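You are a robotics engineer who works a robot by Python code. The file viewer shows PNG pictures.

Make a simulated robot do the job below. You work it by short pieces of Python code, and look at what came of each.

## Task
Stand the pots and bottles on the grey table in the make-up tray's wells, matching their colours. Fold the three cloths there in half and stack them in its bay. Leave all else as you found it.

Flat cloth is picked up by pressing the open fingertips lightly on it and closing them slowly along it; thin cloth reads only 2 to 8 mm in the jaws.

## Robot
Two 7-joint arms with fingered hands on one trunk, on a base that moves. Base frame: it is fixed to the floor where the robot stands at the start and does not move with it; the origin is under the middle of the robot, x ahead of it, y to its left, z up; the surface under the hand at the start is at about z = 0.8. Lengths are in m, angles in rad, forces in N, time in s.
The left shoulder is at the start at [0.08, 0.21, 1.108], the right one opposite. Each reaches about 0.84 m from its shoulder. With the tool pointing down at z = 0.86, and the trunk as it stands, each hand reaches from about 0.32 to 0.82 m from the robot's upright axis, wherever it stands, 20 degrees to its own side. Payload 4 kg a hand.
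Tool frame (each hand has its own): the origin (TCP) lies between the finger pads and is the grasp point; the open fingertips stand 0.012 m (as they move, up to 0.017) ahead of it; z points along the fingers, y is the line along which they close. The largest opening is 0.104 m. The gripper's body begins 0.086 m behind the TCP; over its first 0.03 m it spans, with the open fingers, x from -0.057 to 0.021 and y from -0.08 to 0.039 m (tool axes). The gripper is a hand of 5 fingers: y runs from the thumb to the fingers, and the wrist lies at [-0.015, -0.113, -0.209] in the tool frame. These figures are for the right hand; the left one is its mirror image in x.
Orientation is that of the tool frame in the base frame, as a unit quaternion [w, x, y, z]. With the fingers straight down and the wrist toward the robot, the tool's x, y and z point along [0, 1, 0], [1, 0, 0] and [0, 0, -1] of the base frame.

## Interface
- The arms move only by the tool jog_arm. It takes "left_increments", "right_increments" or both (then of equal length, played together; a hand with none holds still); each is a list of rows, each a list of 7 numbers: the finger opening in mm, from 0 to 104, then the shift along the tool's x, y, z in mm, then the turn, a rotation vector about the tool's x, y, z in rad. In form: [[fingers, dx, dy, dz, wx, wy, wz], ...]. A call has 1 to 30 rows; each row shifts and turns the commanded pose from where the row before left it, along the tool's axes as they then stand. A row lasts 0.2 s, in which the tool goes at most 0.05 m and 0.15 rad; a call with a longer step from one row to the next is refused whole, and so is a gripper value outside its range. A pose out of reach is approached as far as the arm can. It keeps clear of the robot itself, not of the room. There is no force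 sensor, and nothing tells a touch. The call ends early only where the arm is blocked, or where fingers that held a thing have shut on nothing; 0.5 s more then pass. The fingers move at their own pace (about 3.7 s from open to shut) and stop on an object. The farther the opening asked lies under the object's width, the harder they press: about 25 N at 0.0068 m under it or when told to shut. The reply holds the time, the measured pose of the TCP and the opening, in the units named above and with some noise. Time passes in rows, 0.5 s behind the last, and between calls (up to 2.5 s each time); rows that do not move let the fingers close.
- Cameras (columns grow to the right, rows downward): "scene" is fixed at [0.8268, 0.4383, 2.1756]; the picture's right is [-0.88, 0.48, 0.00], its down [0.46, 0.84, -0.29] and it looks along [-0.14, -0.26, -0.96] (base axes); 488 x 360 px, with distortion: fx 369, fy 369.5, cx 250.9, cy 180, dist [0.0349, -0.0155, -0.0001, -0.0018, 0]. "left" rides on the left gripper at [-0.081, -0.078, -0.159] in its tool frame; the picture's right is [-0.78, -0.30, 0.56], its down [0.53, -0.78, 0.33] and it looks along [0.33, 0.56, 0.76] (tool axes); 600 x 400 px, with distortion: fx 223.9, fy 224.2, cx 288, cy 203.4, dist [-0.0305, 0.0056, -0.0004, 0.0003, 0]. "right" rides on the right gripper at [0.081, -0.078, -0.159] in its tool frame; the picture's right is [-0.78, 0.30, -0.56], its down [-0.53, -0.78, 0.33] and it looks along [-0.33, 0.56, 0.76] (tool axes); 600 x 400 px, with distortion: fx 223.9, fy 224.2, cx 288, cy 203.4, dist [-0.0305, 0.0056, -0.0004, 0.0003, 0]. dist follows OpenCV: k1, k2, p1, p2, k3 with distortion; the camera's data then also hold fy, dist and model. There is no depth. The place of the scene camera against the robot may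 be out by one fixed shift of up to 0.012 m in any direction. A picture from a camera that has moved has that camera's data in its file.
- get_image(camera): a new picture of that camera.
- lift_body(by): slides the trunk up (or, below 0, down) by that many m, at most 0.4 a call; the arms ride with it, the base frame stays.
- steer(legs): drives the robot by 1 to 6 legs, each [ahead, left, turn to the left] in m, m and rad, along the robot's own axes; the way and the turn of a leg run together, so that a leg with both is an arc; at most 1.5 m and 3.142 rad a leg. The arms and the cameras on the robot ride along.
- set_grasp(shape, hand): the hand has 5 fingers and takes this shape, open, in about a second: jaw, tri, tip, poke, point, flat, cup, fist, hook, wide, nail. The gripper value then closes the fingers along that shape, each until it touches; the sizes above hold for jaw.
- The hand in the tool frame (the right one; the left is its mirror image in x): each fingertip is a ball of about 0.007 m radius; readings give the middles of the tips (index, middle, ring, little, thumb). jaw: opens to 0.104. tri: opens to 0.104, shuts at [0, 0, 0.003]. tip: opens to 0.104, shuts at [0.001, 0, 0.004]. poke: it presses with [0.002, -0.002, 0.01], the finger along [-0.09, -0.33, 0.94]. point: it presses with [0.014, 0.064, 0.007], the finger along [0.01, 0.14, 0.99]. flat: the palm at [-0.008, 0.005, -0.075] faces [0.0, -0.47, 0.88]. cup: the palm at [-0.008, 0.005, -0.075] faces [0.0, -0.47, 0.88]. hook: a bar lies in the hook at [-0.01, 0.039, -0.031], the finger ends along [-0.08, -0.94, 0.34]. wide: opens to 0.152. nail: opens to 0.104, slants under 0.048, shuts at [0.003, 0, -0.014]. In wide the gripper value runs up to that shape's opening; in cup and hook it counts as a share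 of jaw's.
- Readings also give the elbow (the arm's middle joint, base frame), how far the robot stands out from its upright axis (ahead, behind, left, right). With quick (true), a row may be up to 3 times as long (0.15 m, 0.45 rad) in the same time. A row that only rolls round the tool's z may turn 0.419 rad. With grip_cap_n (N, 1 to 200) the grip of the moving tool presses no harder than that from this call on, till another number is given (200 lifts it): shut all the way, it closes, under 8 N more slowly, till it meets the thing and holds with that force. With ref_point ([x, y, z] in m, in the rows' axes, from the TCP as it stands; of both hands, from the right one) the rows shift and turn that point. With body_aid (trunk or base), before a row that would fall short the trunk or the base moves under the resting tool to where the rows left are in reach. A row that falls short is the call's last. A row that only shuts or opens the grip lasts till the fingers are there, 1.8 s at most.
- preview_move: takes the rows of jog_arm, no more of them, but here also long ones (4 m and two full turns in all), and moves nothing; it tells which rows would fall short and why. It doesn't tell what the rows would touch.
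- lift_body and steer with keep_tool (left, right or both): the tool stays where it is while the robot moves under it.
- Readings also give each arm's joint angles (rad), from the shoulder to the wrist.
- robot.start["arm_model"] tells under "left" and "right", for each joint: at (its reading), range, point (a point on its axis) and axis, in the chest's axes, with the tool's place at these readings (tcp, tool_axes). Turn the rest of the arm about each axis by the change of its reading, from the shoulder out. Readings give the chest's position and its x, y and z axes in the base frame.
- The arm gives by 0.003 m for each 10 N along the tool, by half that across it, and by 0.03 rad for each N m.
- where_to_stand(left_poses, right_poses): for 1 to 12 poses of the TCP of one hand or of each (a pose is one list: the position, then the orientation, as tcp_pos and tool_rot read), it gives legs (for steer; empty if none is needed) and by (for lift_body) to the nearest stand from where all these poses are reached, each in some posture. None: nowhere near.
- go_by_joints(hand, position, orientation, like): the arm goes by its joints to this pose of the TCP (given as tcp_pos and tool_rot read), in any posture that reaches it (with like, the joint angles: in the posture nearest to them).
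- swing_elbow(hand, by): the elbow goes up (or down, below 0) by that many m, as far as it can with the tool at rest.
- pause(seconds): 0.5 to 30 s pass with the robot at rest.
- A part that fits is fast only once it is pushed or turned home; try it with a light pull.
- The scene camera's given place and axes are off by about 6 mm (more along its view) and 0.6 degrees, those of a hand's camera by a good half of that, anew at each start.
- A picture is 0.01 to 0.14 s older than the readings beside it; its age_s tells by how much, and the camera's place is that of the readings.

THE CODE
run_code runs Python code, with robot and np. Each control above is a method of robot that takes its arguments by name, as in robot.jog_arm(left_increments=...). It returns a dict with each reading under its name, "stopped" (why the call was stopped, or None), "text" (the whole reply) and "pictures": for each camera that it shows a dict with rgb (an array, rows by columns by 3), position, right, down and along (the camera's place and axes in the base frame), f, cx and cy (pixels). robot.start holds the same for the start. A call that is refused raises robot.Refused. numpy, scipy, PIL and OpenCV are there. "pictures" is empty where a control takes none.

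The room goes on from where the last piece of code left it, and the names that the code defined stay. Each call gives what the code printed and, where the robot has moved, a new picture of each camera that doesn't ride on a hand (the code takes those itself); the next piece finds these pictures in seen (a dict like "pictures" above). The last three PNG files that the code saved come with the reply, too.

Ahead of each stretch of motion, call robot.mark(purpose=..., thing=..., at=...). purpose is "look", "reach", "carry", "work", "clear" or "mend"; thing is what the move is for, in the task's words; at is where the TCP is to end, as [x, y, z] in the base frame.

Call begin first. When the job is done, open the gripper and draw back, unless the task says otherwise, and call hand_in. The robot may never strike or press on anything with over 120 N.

Request:
begin()

```text
The code runs in /workdir/runs/start0.
t: 0.0
left_tcp_pos: [0.4984, 0.3369, 1.0496]
left_tool_rot: [0.0, 0.707, 0.707, -0.001]
left_width: 0.1037
left_shape: jaw
left_fingertips: [[-0.0059, 0.0581, 0.0036], [0.0117, 0.0596, 0.0045], [0.0277, 0.0603, 0.0002], [0.0429, 0.0571, -0.0198], [0.0004, -0.0586, 0.0018]]
left_joint angles: [1.105, 1.454, -0.848, 1.698, 1.213, -1.716, 0.393]
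left_elbow: [0.2, 0.482, 1.06]
right_tcp_pos: [0.4919, -0.0431, 1.0538]
right_tool_rot: [-0.001, 0.707, 0.707, -0.001]
right_width: 0.1037
right_shape: jaw
right_fingertips: [[0.0062, 0.0587, 0.0034], [-0.0113, 0.0598, 0.0043], [-0.0286, 0.0592, 0.0001], [-0.0432, 0.0567, -0.0189], [-0.0002, -0.0583, 0.0017]]
right_joint angles: [0.422, 1.848, -1.225, 1.696, 1.267, -1.688, 1.239]
right_elbow: [0.337, -0.346, 1.1841]
trunk travel left (down, up): [-0.483, 0.357]
robot x, y, heading: [0.0024, 0.0005, 0.0]
stands out: [0.58, 0.27, 0.55, 0.41]
chest position: [0.003, 0.0009, 1.1078]
chest axes: [[1.0, 0.0, -0.0027], [0.0, 1.0, -0.0008], [0.0027, 0.0008, 1.0]]
at 0 s; pictures: scene
```

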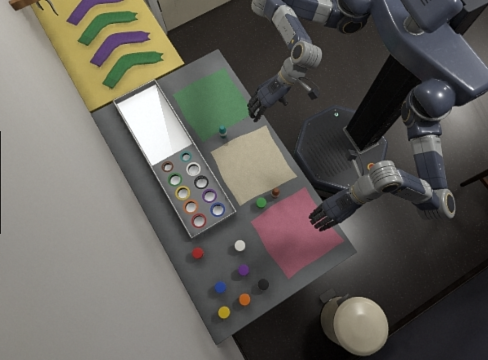

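```python
from PIL import Image
import cv2
print(robot.start.keys())
for k,v in robot.start.items():
    if k!='pictures': print(k, v)
def save(p,name,s=1):
    im=Image.fromarray(p['rgb'])
    if s!=1: im=im.resize((int(im.width*s),int(im.height*s)),Image.LANCZOS)
    im.save(name)
P0={}
for c in ['scene','left','right']:
    r=robot.get_image(camera=c)
    p=r['pictures'][c]
    P0[c]=p
    print(c,{k:v for k,v in p.items() if k!='rgb'})
    save(p,c+'0.png',3 if c=='scene' else 2)
```

```text
dict_keys(['stopped', 'text', 't', 'left_tcp_pos', 'left_tool_rot', 'left_width', 'left_shape', 'left_fingertips', 'left_joint angles', 'left_elbow', 'right_tcp_pos', 'right_tool_rot', 'right_width', 'right_shape', 'right_fingertips', 'right_joint angles', 'right_elbow', 'trunk travel left (down, up)', 'robot x, y, heading', 'stands out', 'chest position', 'chest axes', 'pictures', 'arm_model'])
stopped None
text t: 0.0
left_tcp_pos: [0.4984, 0.3369, 1.0496]
left_tool_rot: [0.0, 0.707, 0.707, -0.001]
left_width: 0.1037
left_shape: jaw
left_fingertips: [[-0.0059, 0.0581, 0.0036], [0.0117, 0.0596, 0.0045], [0.0277, 0.0603, 0.0002], [0.0429, 0.0571, -0.0198], [0.0004, -0.0586, 0.0018]]
left_joint angles: [1.105, 1.454, -0.848, 1.698, 1.213, -1.716, 0.393]
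left_elbow: [0.2, 0.482, 1.06]
right_tcp_pos: [0.4919, -0.0431, 1.0538]
right_tool_rot: [-0.001, 0.707, 0.707, -0.001]
right_width: 0.1037
right_shape: jaw
right_fingertips: [[0.0062, 0.0587, 0.0034], [-0.0113, 0.0598, 0.0043], [-0.0286, 0.0592, 0.0001], [-0.0432, 0.0567, -0.0189], [-0.0002, -0.0583, 0.0017]]
right_joint angles: [0.422, 1.848, -1.225, 1.696, 1.267, -1.688, 1.239]
right_elbow: [0.337, -0.346, 1.1841]
trunk travel left (down, up): [-0.483, 0.357]
robot x, y, heading: [0.0024, 0.0005, 0.0]
stands out: [0.58, 0.27, 0.55, 0.41]
chest position: [0.003, 0.0009, 1.1078]
chest axes: [[1.0, 0.0, -0.0027], [0.0, 1.0, -0.0008], [0.0027, 0.0008, 1.0]]
t 0.0
left_tcp_pos [0.4984, 0.3369, 1.0496]
left_tool_rot [0.0, 0.707, 0.707, -0.001]
left_width 0.1037
left_shape jaw
left_fingertips [[-0.0059, 0.0581, 0.0036], [0.0117, 0.0596, 0.0045], [0.0277, 0.0603, 0.0002], [0.0429, 0.0571, -0.0198], [0.0004, -0.0586, 0.0018]]
left_joint angles [1.105, 1.454, -0.848, 1.698, 1.213, -1.716, 0.393]
left_elbow [0.2, 0.482, 1.06]
right_tcp_pos [0.4919, -0.0431, 1.0538]
right_tool_rot [-0.001, 0.707, 0.707, -0.001]
right_width 0.1037
right_shape jaw
right_fingertips [[0.0062, 0.0587, 0.0034], [-0.0113, 0.0598, 0.0043], [-0.0286, 0.0592, 0.0001], [-0.0432, 0.0567, -0.0189], [-0.0002, -0.0583, 0.0017]]
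right_joint angles [0.422, 1.848, -1.225, 1.696, 1.267, -1.688, 1.239]
right_elbow [0.337, -0.346, 1.1841]
trunk travel left (down, up) [-0.483, 0.357]
robot x, y, heading [0.0024, 0.0005, 0.0]
stands out [0.58, 0.27, 0.55, 0.41]
chest position [0.003, 0.0009, 1.1078]
chest axes [[1.0, 0.0, -0.0027], [0.0, 1.0, -0.0008], [0.0027, 0.0008, 1.0]]
arm_model {'left': {'at': [1.10479, 1.45351, -0.84823, 1.69855, 1.21265, -1.71566, 0.3934], 'range': [[-1.8675, 1.8675], [-1.15192, 2.16421], [-2.56563, 2.56563], [0.03491, 2.56563], [-2.86234, 2.86234], [-2.00713, 2.00713], [-3.00197, 3.00197]], 'point': [[0.0768, 0.209, 0.0705], [0.077, 0.2091, 0.0005], [0.1172, 0.2889, -0.0099], [0.1969, 0.4806, -0.0472], [0.2477, 0.4273, 0.0175], [0.3784, 0.3499, 0.1537], [0.4208, 0.35, 0.098]], 'axis': [[-0.0027, -0.0008, 1.0], [0.8934, -0.4493, 0.002], [-0.4465, -0.8873, 0.115], [0.5534, -0.3749, -0.7438], [-0.6404, 0.3794, -0.6678], [-0.3047, -0.9236, -0.2325], [-0.6052, -0.0008, 0.7961]], 'slides': [False, False, False, False, False, False, False], 'tcp': [0.4928, 0.3351, -0.055], 'tool_axes': [[-0.0005, 1.0, 0.0006], [1.0, 0.0005, 0.0042], [0.0042, 0.0006, -1.0]]}, 'right': {'at': [0.42237, 1.84848, -1.22452, 1.69681, 1.26676, -1.68843, 1.23866], 'range': [[-1.8675, 1.8675], [-1.15192, 2.16421], [-2.56563, 2.56563], [0.03491, 2.56563], [-2.86234, 2.86234], [-2.00713, 2.00713], [-3.00197, 3.00197]], 'point': [[0.0768, -0.211, 0.0701], [0.077, -0.2109, 0.0001], [0.1559, -0.2464, 0.025], [0.334, -0.3472, 0.0764], [0.3338, -0.2515, 0.098], [0.372, -0.0601, 0.1573], [0.4143, -0.06, 0.1016]], 'axis': [[0.0027, 0.0008, -1.0], [-0.4099, -0.9121, -0.0019], [0.8765, -0.3944, 0.2761], [-0.3767, -0.2047, 0.9034], [0.1873, 0.9383, 0.2907], [0.7529, -0.3272, 0.5711], [0.6046, 0.001, -0.7965]], 'slides':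 [False, False, False, False, False, False, False], 'tcp': [0.4862, -0.0448, -0.0515], 'tool_axes': [[0.0004, 1.0, 0.0015], [1.0, -0.0004, 0.0036], [0.0036, 0.0015, -1.0]]}}
scene {'position': array([0.8268, 0.4383, 2.1756]), 'right': array([-0.8754,  0.4834,  0.    ]), 'down': array([ 0.4623,  0.8372, -0.2922]), 'along': array([-0.1413, -0.2558, -0.9563]), 'f': 369.0, 'cx': 250.9, 'cy': 180.0, 'fy': 369.5, 'dist': array([ 0.0349, -0.0155, -0.0001, -0.0018,  0.    ]), 'model': 'radial', 'age_s': 0.062}
left {'position': array([0.4204, 0.2555, 1.2063]), 'right': array([-0.2967, -0.776 , -0.5567]), 'down': array([-0.7767,  0.5353, -0.3321]), 'along': array([ 0.5556,  0.3339, -0.7614]), 'f': 223.9, 'cx': 288.0, 'cy': 203.4, 'fy': 224.2, 'dist': array([-0.0305,  0.0056, -0.0004,  0.0003,  0.    ]), 'model': 'radial', 'age_s': 0.043}
right {'position': array([0.4149, 0.0391, 1.2129]), 'right': array([ 0.2954, -0.7772,  0.5556]), 'down': array([-0.7782, -0.5331, -0.332 ]), 'along': array([ 0.5542, -0.3342, -0.7623]), 'f': 223.9, 'cx': 288.0, 'cy': 203.4, 'fy': 224.2, 'dist': array([-0.0305,  0.0056, -0.0004,  0.0003,  0.    ]), 'model': 'radial', 'age_s': 0.047}
at 0 s; pictures: scene0.png, left0.png, right0.png
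```

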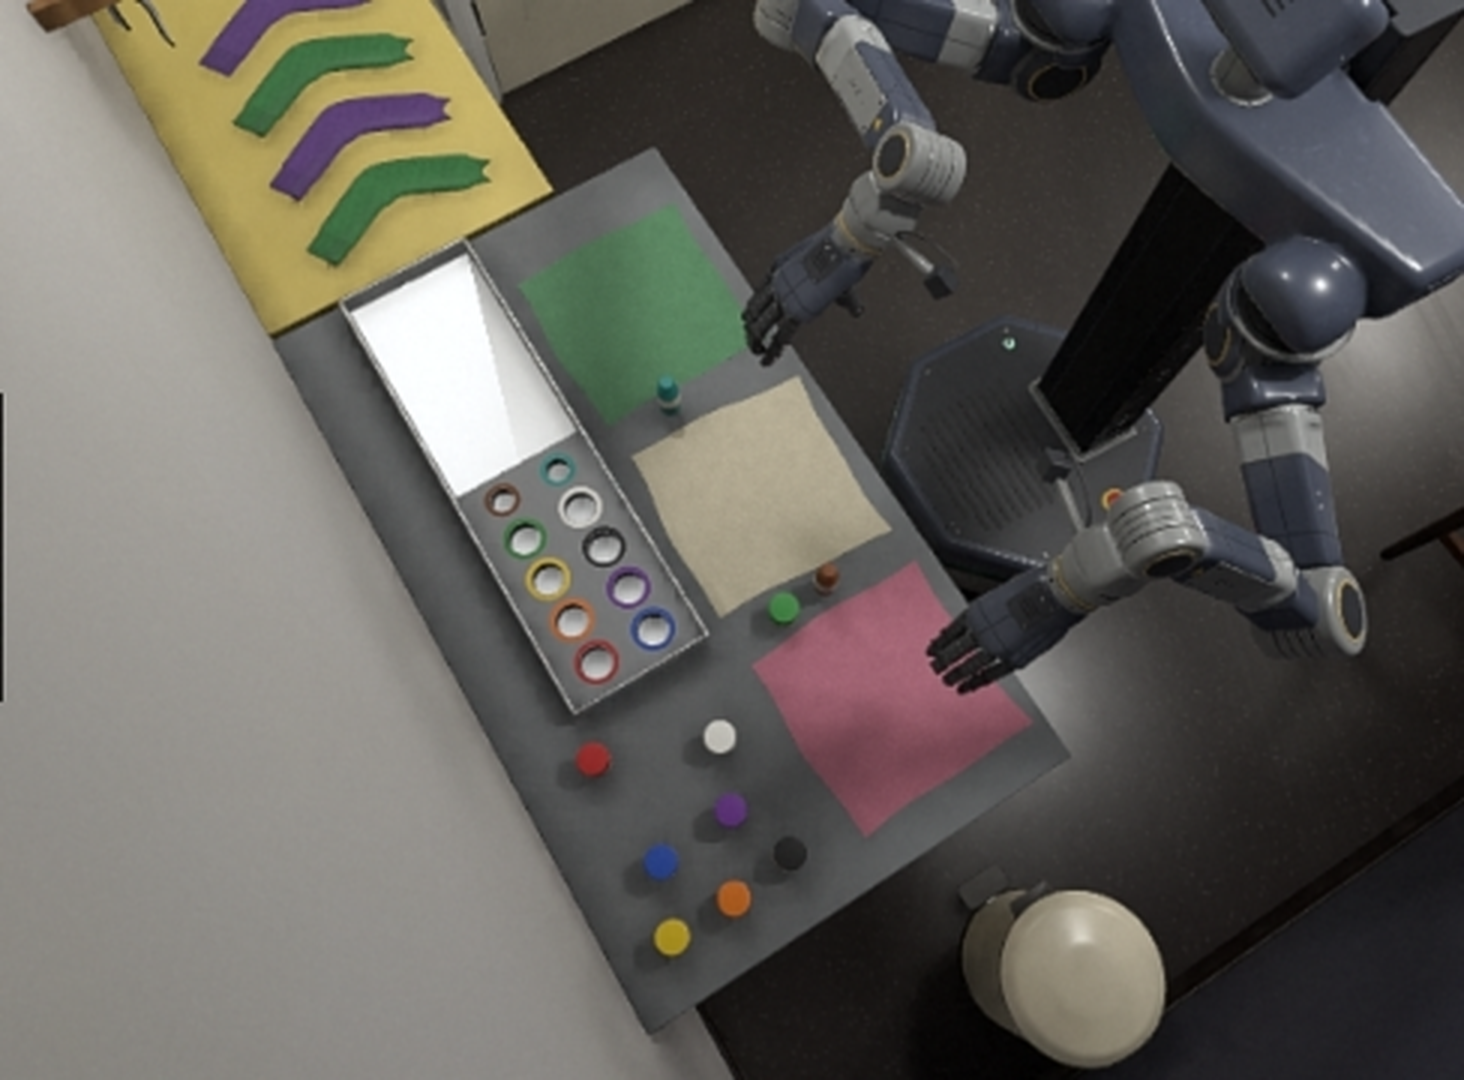

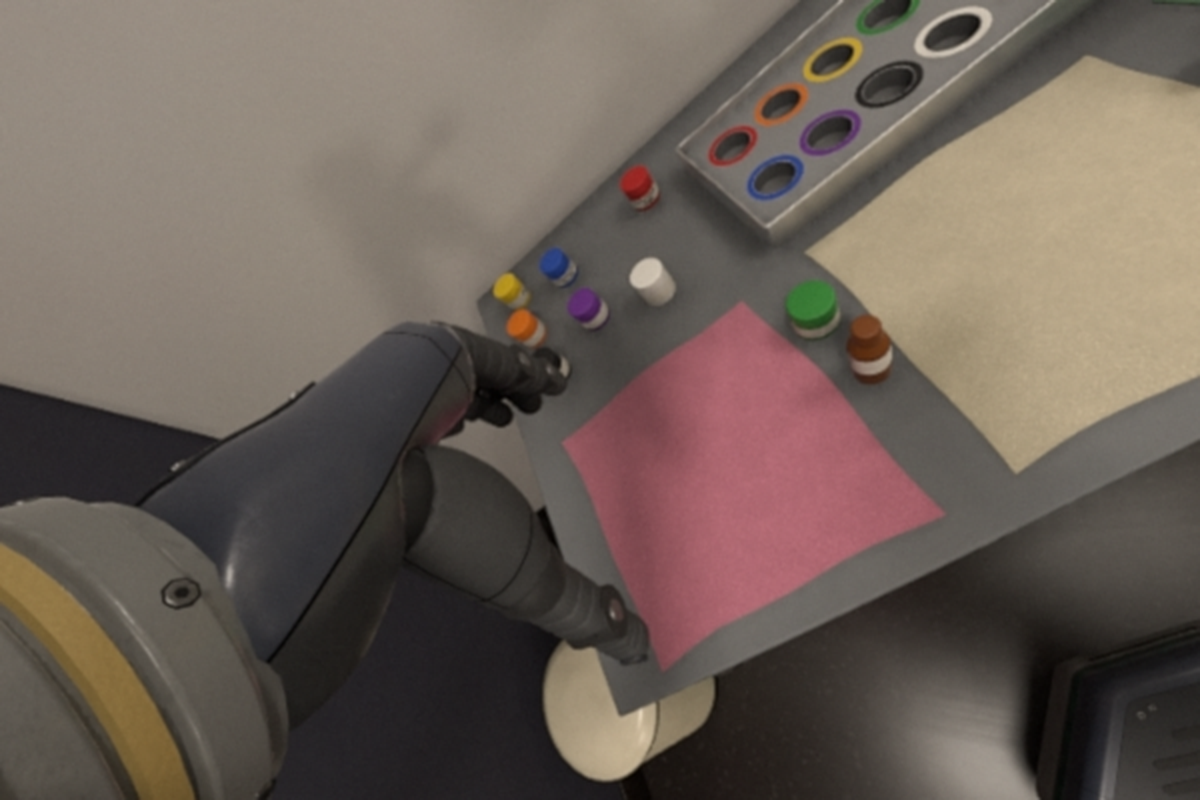

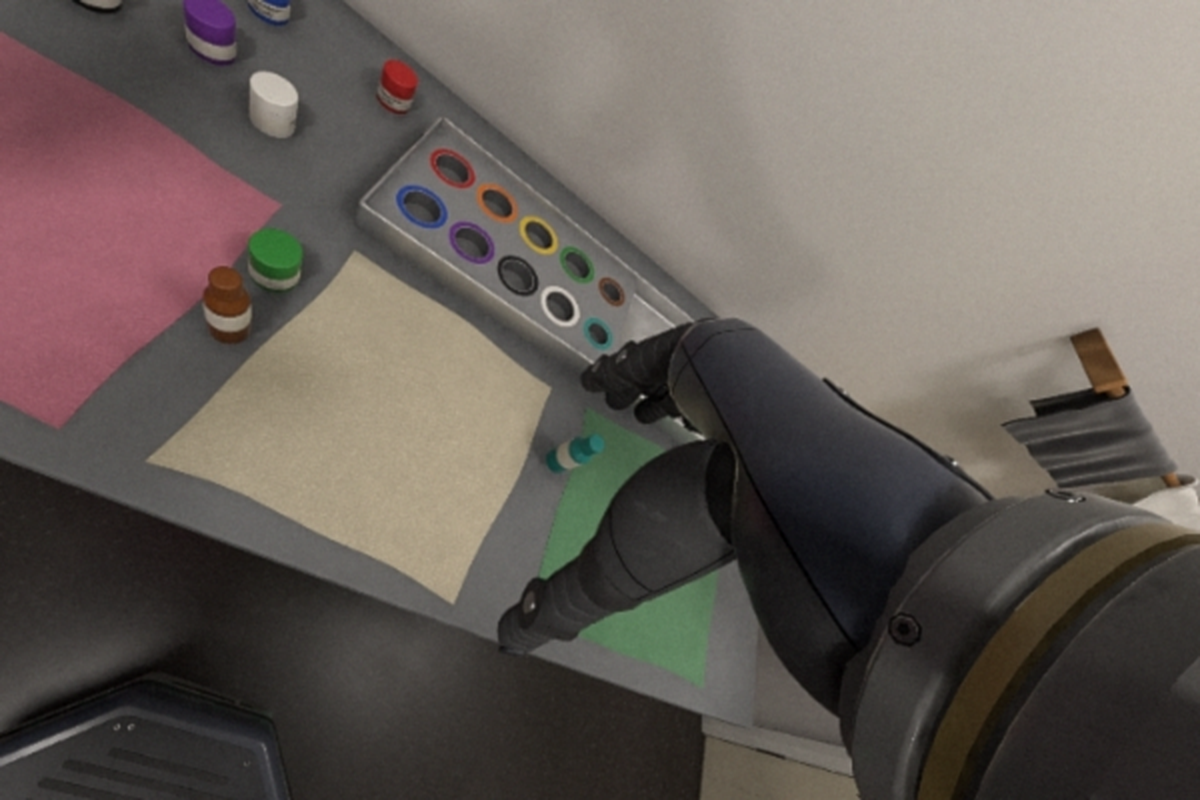

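```python
def grab(c,n=6):
    ps=[robot.get_image(camera=c)['pictures'][c] for i in range(n)]
    p=dict(ps[-1])
    p['rgb']=np.clip(np.mean([q['rgb'].astype(float) for q in ps],0)+.5,0,255).astype(np.uint8)
    for k in ['position','right','down','along']:
        p[k]=np.mean([q[k] for q in ps],0)
    return p
def Kof(p): return np.array([[p['f'],0,p['cx']],[0,p['fy'],p['cy']],[0,0,1.]])
def Rof(p):
    R=np.array([p['right'],p['down'],p['along']],float)
    u,s,vt=np.linalg.svd(R); return u@vt
def ray(p,uv):
    x=cv2.undistortPointsIter(np.array([[uv]],float),Kof(p),np.array(p['dist'],float),None,None,(3,50,1e-9))[0,0]
    d=Rof(p).T@np.array([x[0],x[1],1]); return d/np.linalg.norm(d)
def onz(p,uv,z):
    d=ray(p,uv); o=np.array(p['position']); return o+d*(z-o[2])/d[2]
def proj(p,X):
    X=np.atleast_2d(np.array(X,float)); Xc=(X-p['position'])@Rof(p).T
    uv,_=cv2.projectPoints(Xc,np.zeros(3),np.zeros(3),Kof(p),np.array(p['dist'],float)); return uv[:,0]
def tri(obs):
    A=np.zeros((3,3));b=np.zeros(3)
    for p,uv in obs:
        d=ray(p,uv);M=np.eye(3)-np.outer(d,d);A+=M;b+=M@p['position']
    X=np.linalg.solve(A,b)
    return X,[np.round(proj(p,X)[0]-uv,1) for p,uv in obs]
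from PIL import ImageDraw
def crop(p,box,s,name,grid=10,pts=None,gain=1.0):
    x0,y0,x1,y1=box
    a=np.clip(p['rgb'].astype(float)*gain,0,255).astype(np.uint8)
    im=Image.fromarray(a).crop(box).resize(((x1-x0)*s,(y1-y0)*s),Image.BICUBIC)
    d=ImageDraw.Draw(im)
    if grid:
        for x in range((x0//grid+1)*grid,x1,grid):
            X=(x-x0+.5)*s; d.line([X,0,X,6],fill='yellow'); d.text((X+2,6),str(x),fill='yellow')
        for y in range((y0//grid+1)*grid,y1,grid):
            Y=(y-y0+.5)*s; d.line([0,Y,6,Y],fill='yellow'); d.text((8,Y-5),str(y),fill='yellow')
    if pts is not None:
        for u,v in pts:
            X=(u-x0+.5)*s;Y=(v-y0+.5)*s; d.ellipse([X-1.5,Y-1.5,X+1.5,Y+1.5],fill='cyan')
    im.save(name)
S0=grab('scene',10);L0=grab('left',10);R0=grab('right',10)
crop(S0,(100,70,260,250),7,'a.png')
crop(L0,(230,0,530,210),5,'b.png',20)
crop(R0,(60,0,360,250),5,'c.png',20)
```

```text
at 0 s; pictures: a.png, b.png, c.png
```

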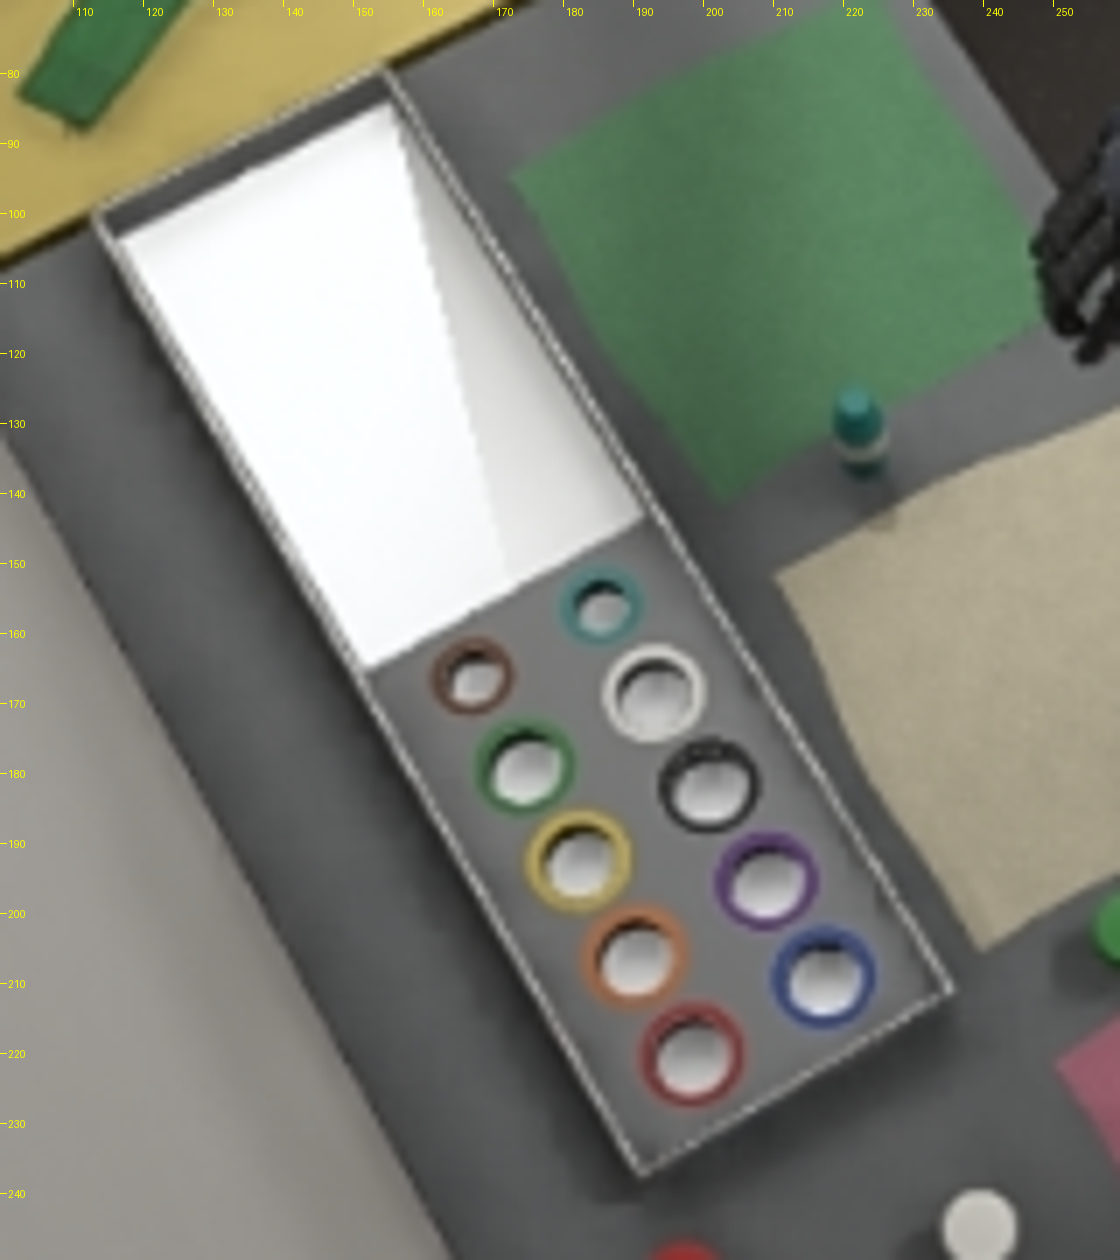

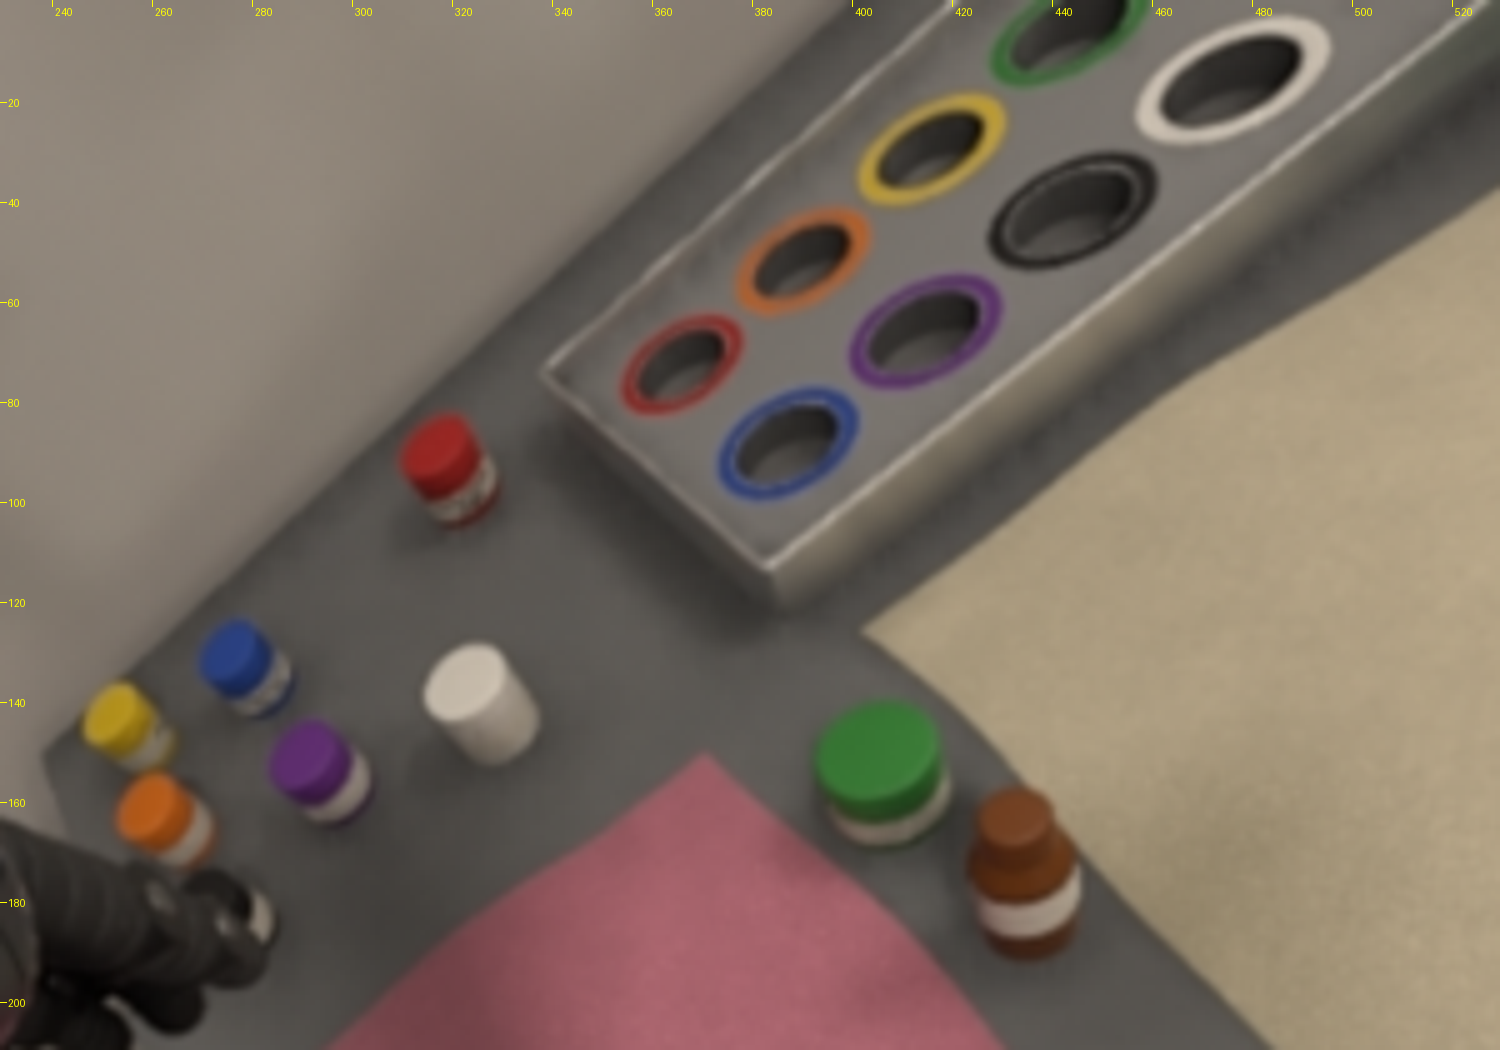

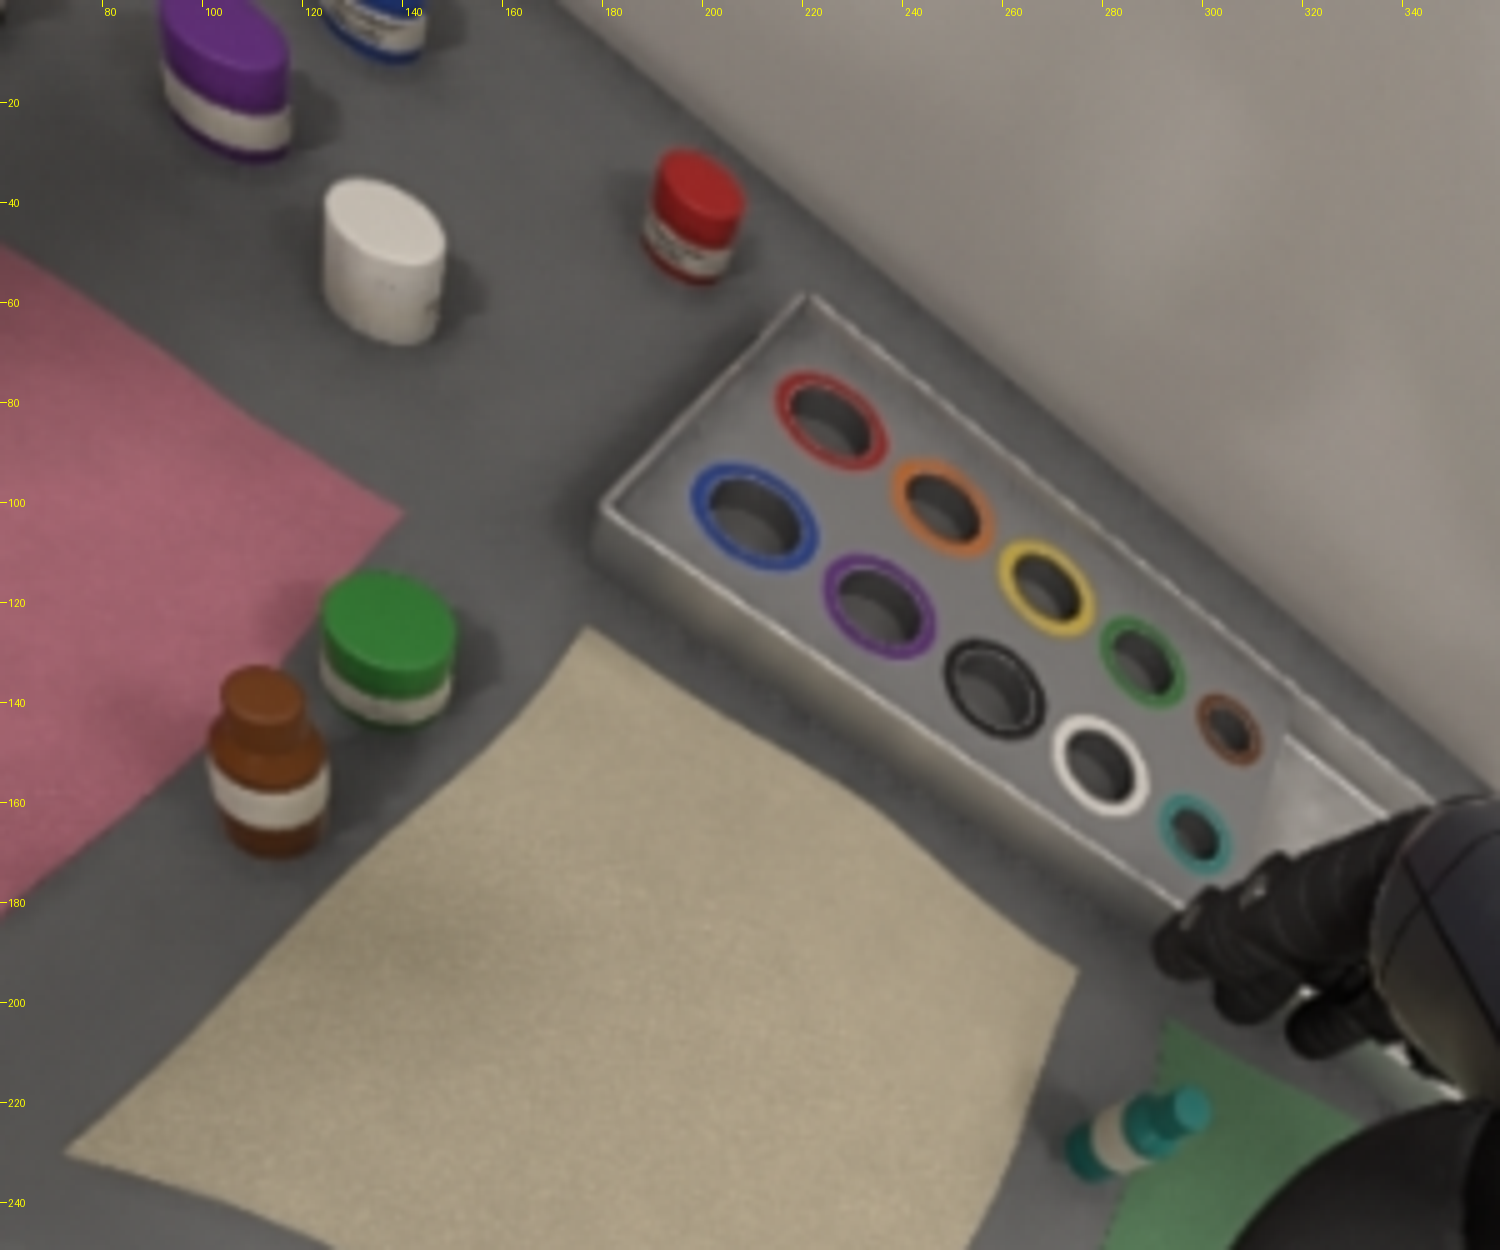

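```python
crop(S0,(180,170,360,350),7,'a.png')
crop(S0,(160,40,320,210),7,'b.png')
crop(L0,(270,0,600,380),4,'c.png',20)
```

```text
at 0 s; pictures: a.png, b.png, c.png
```

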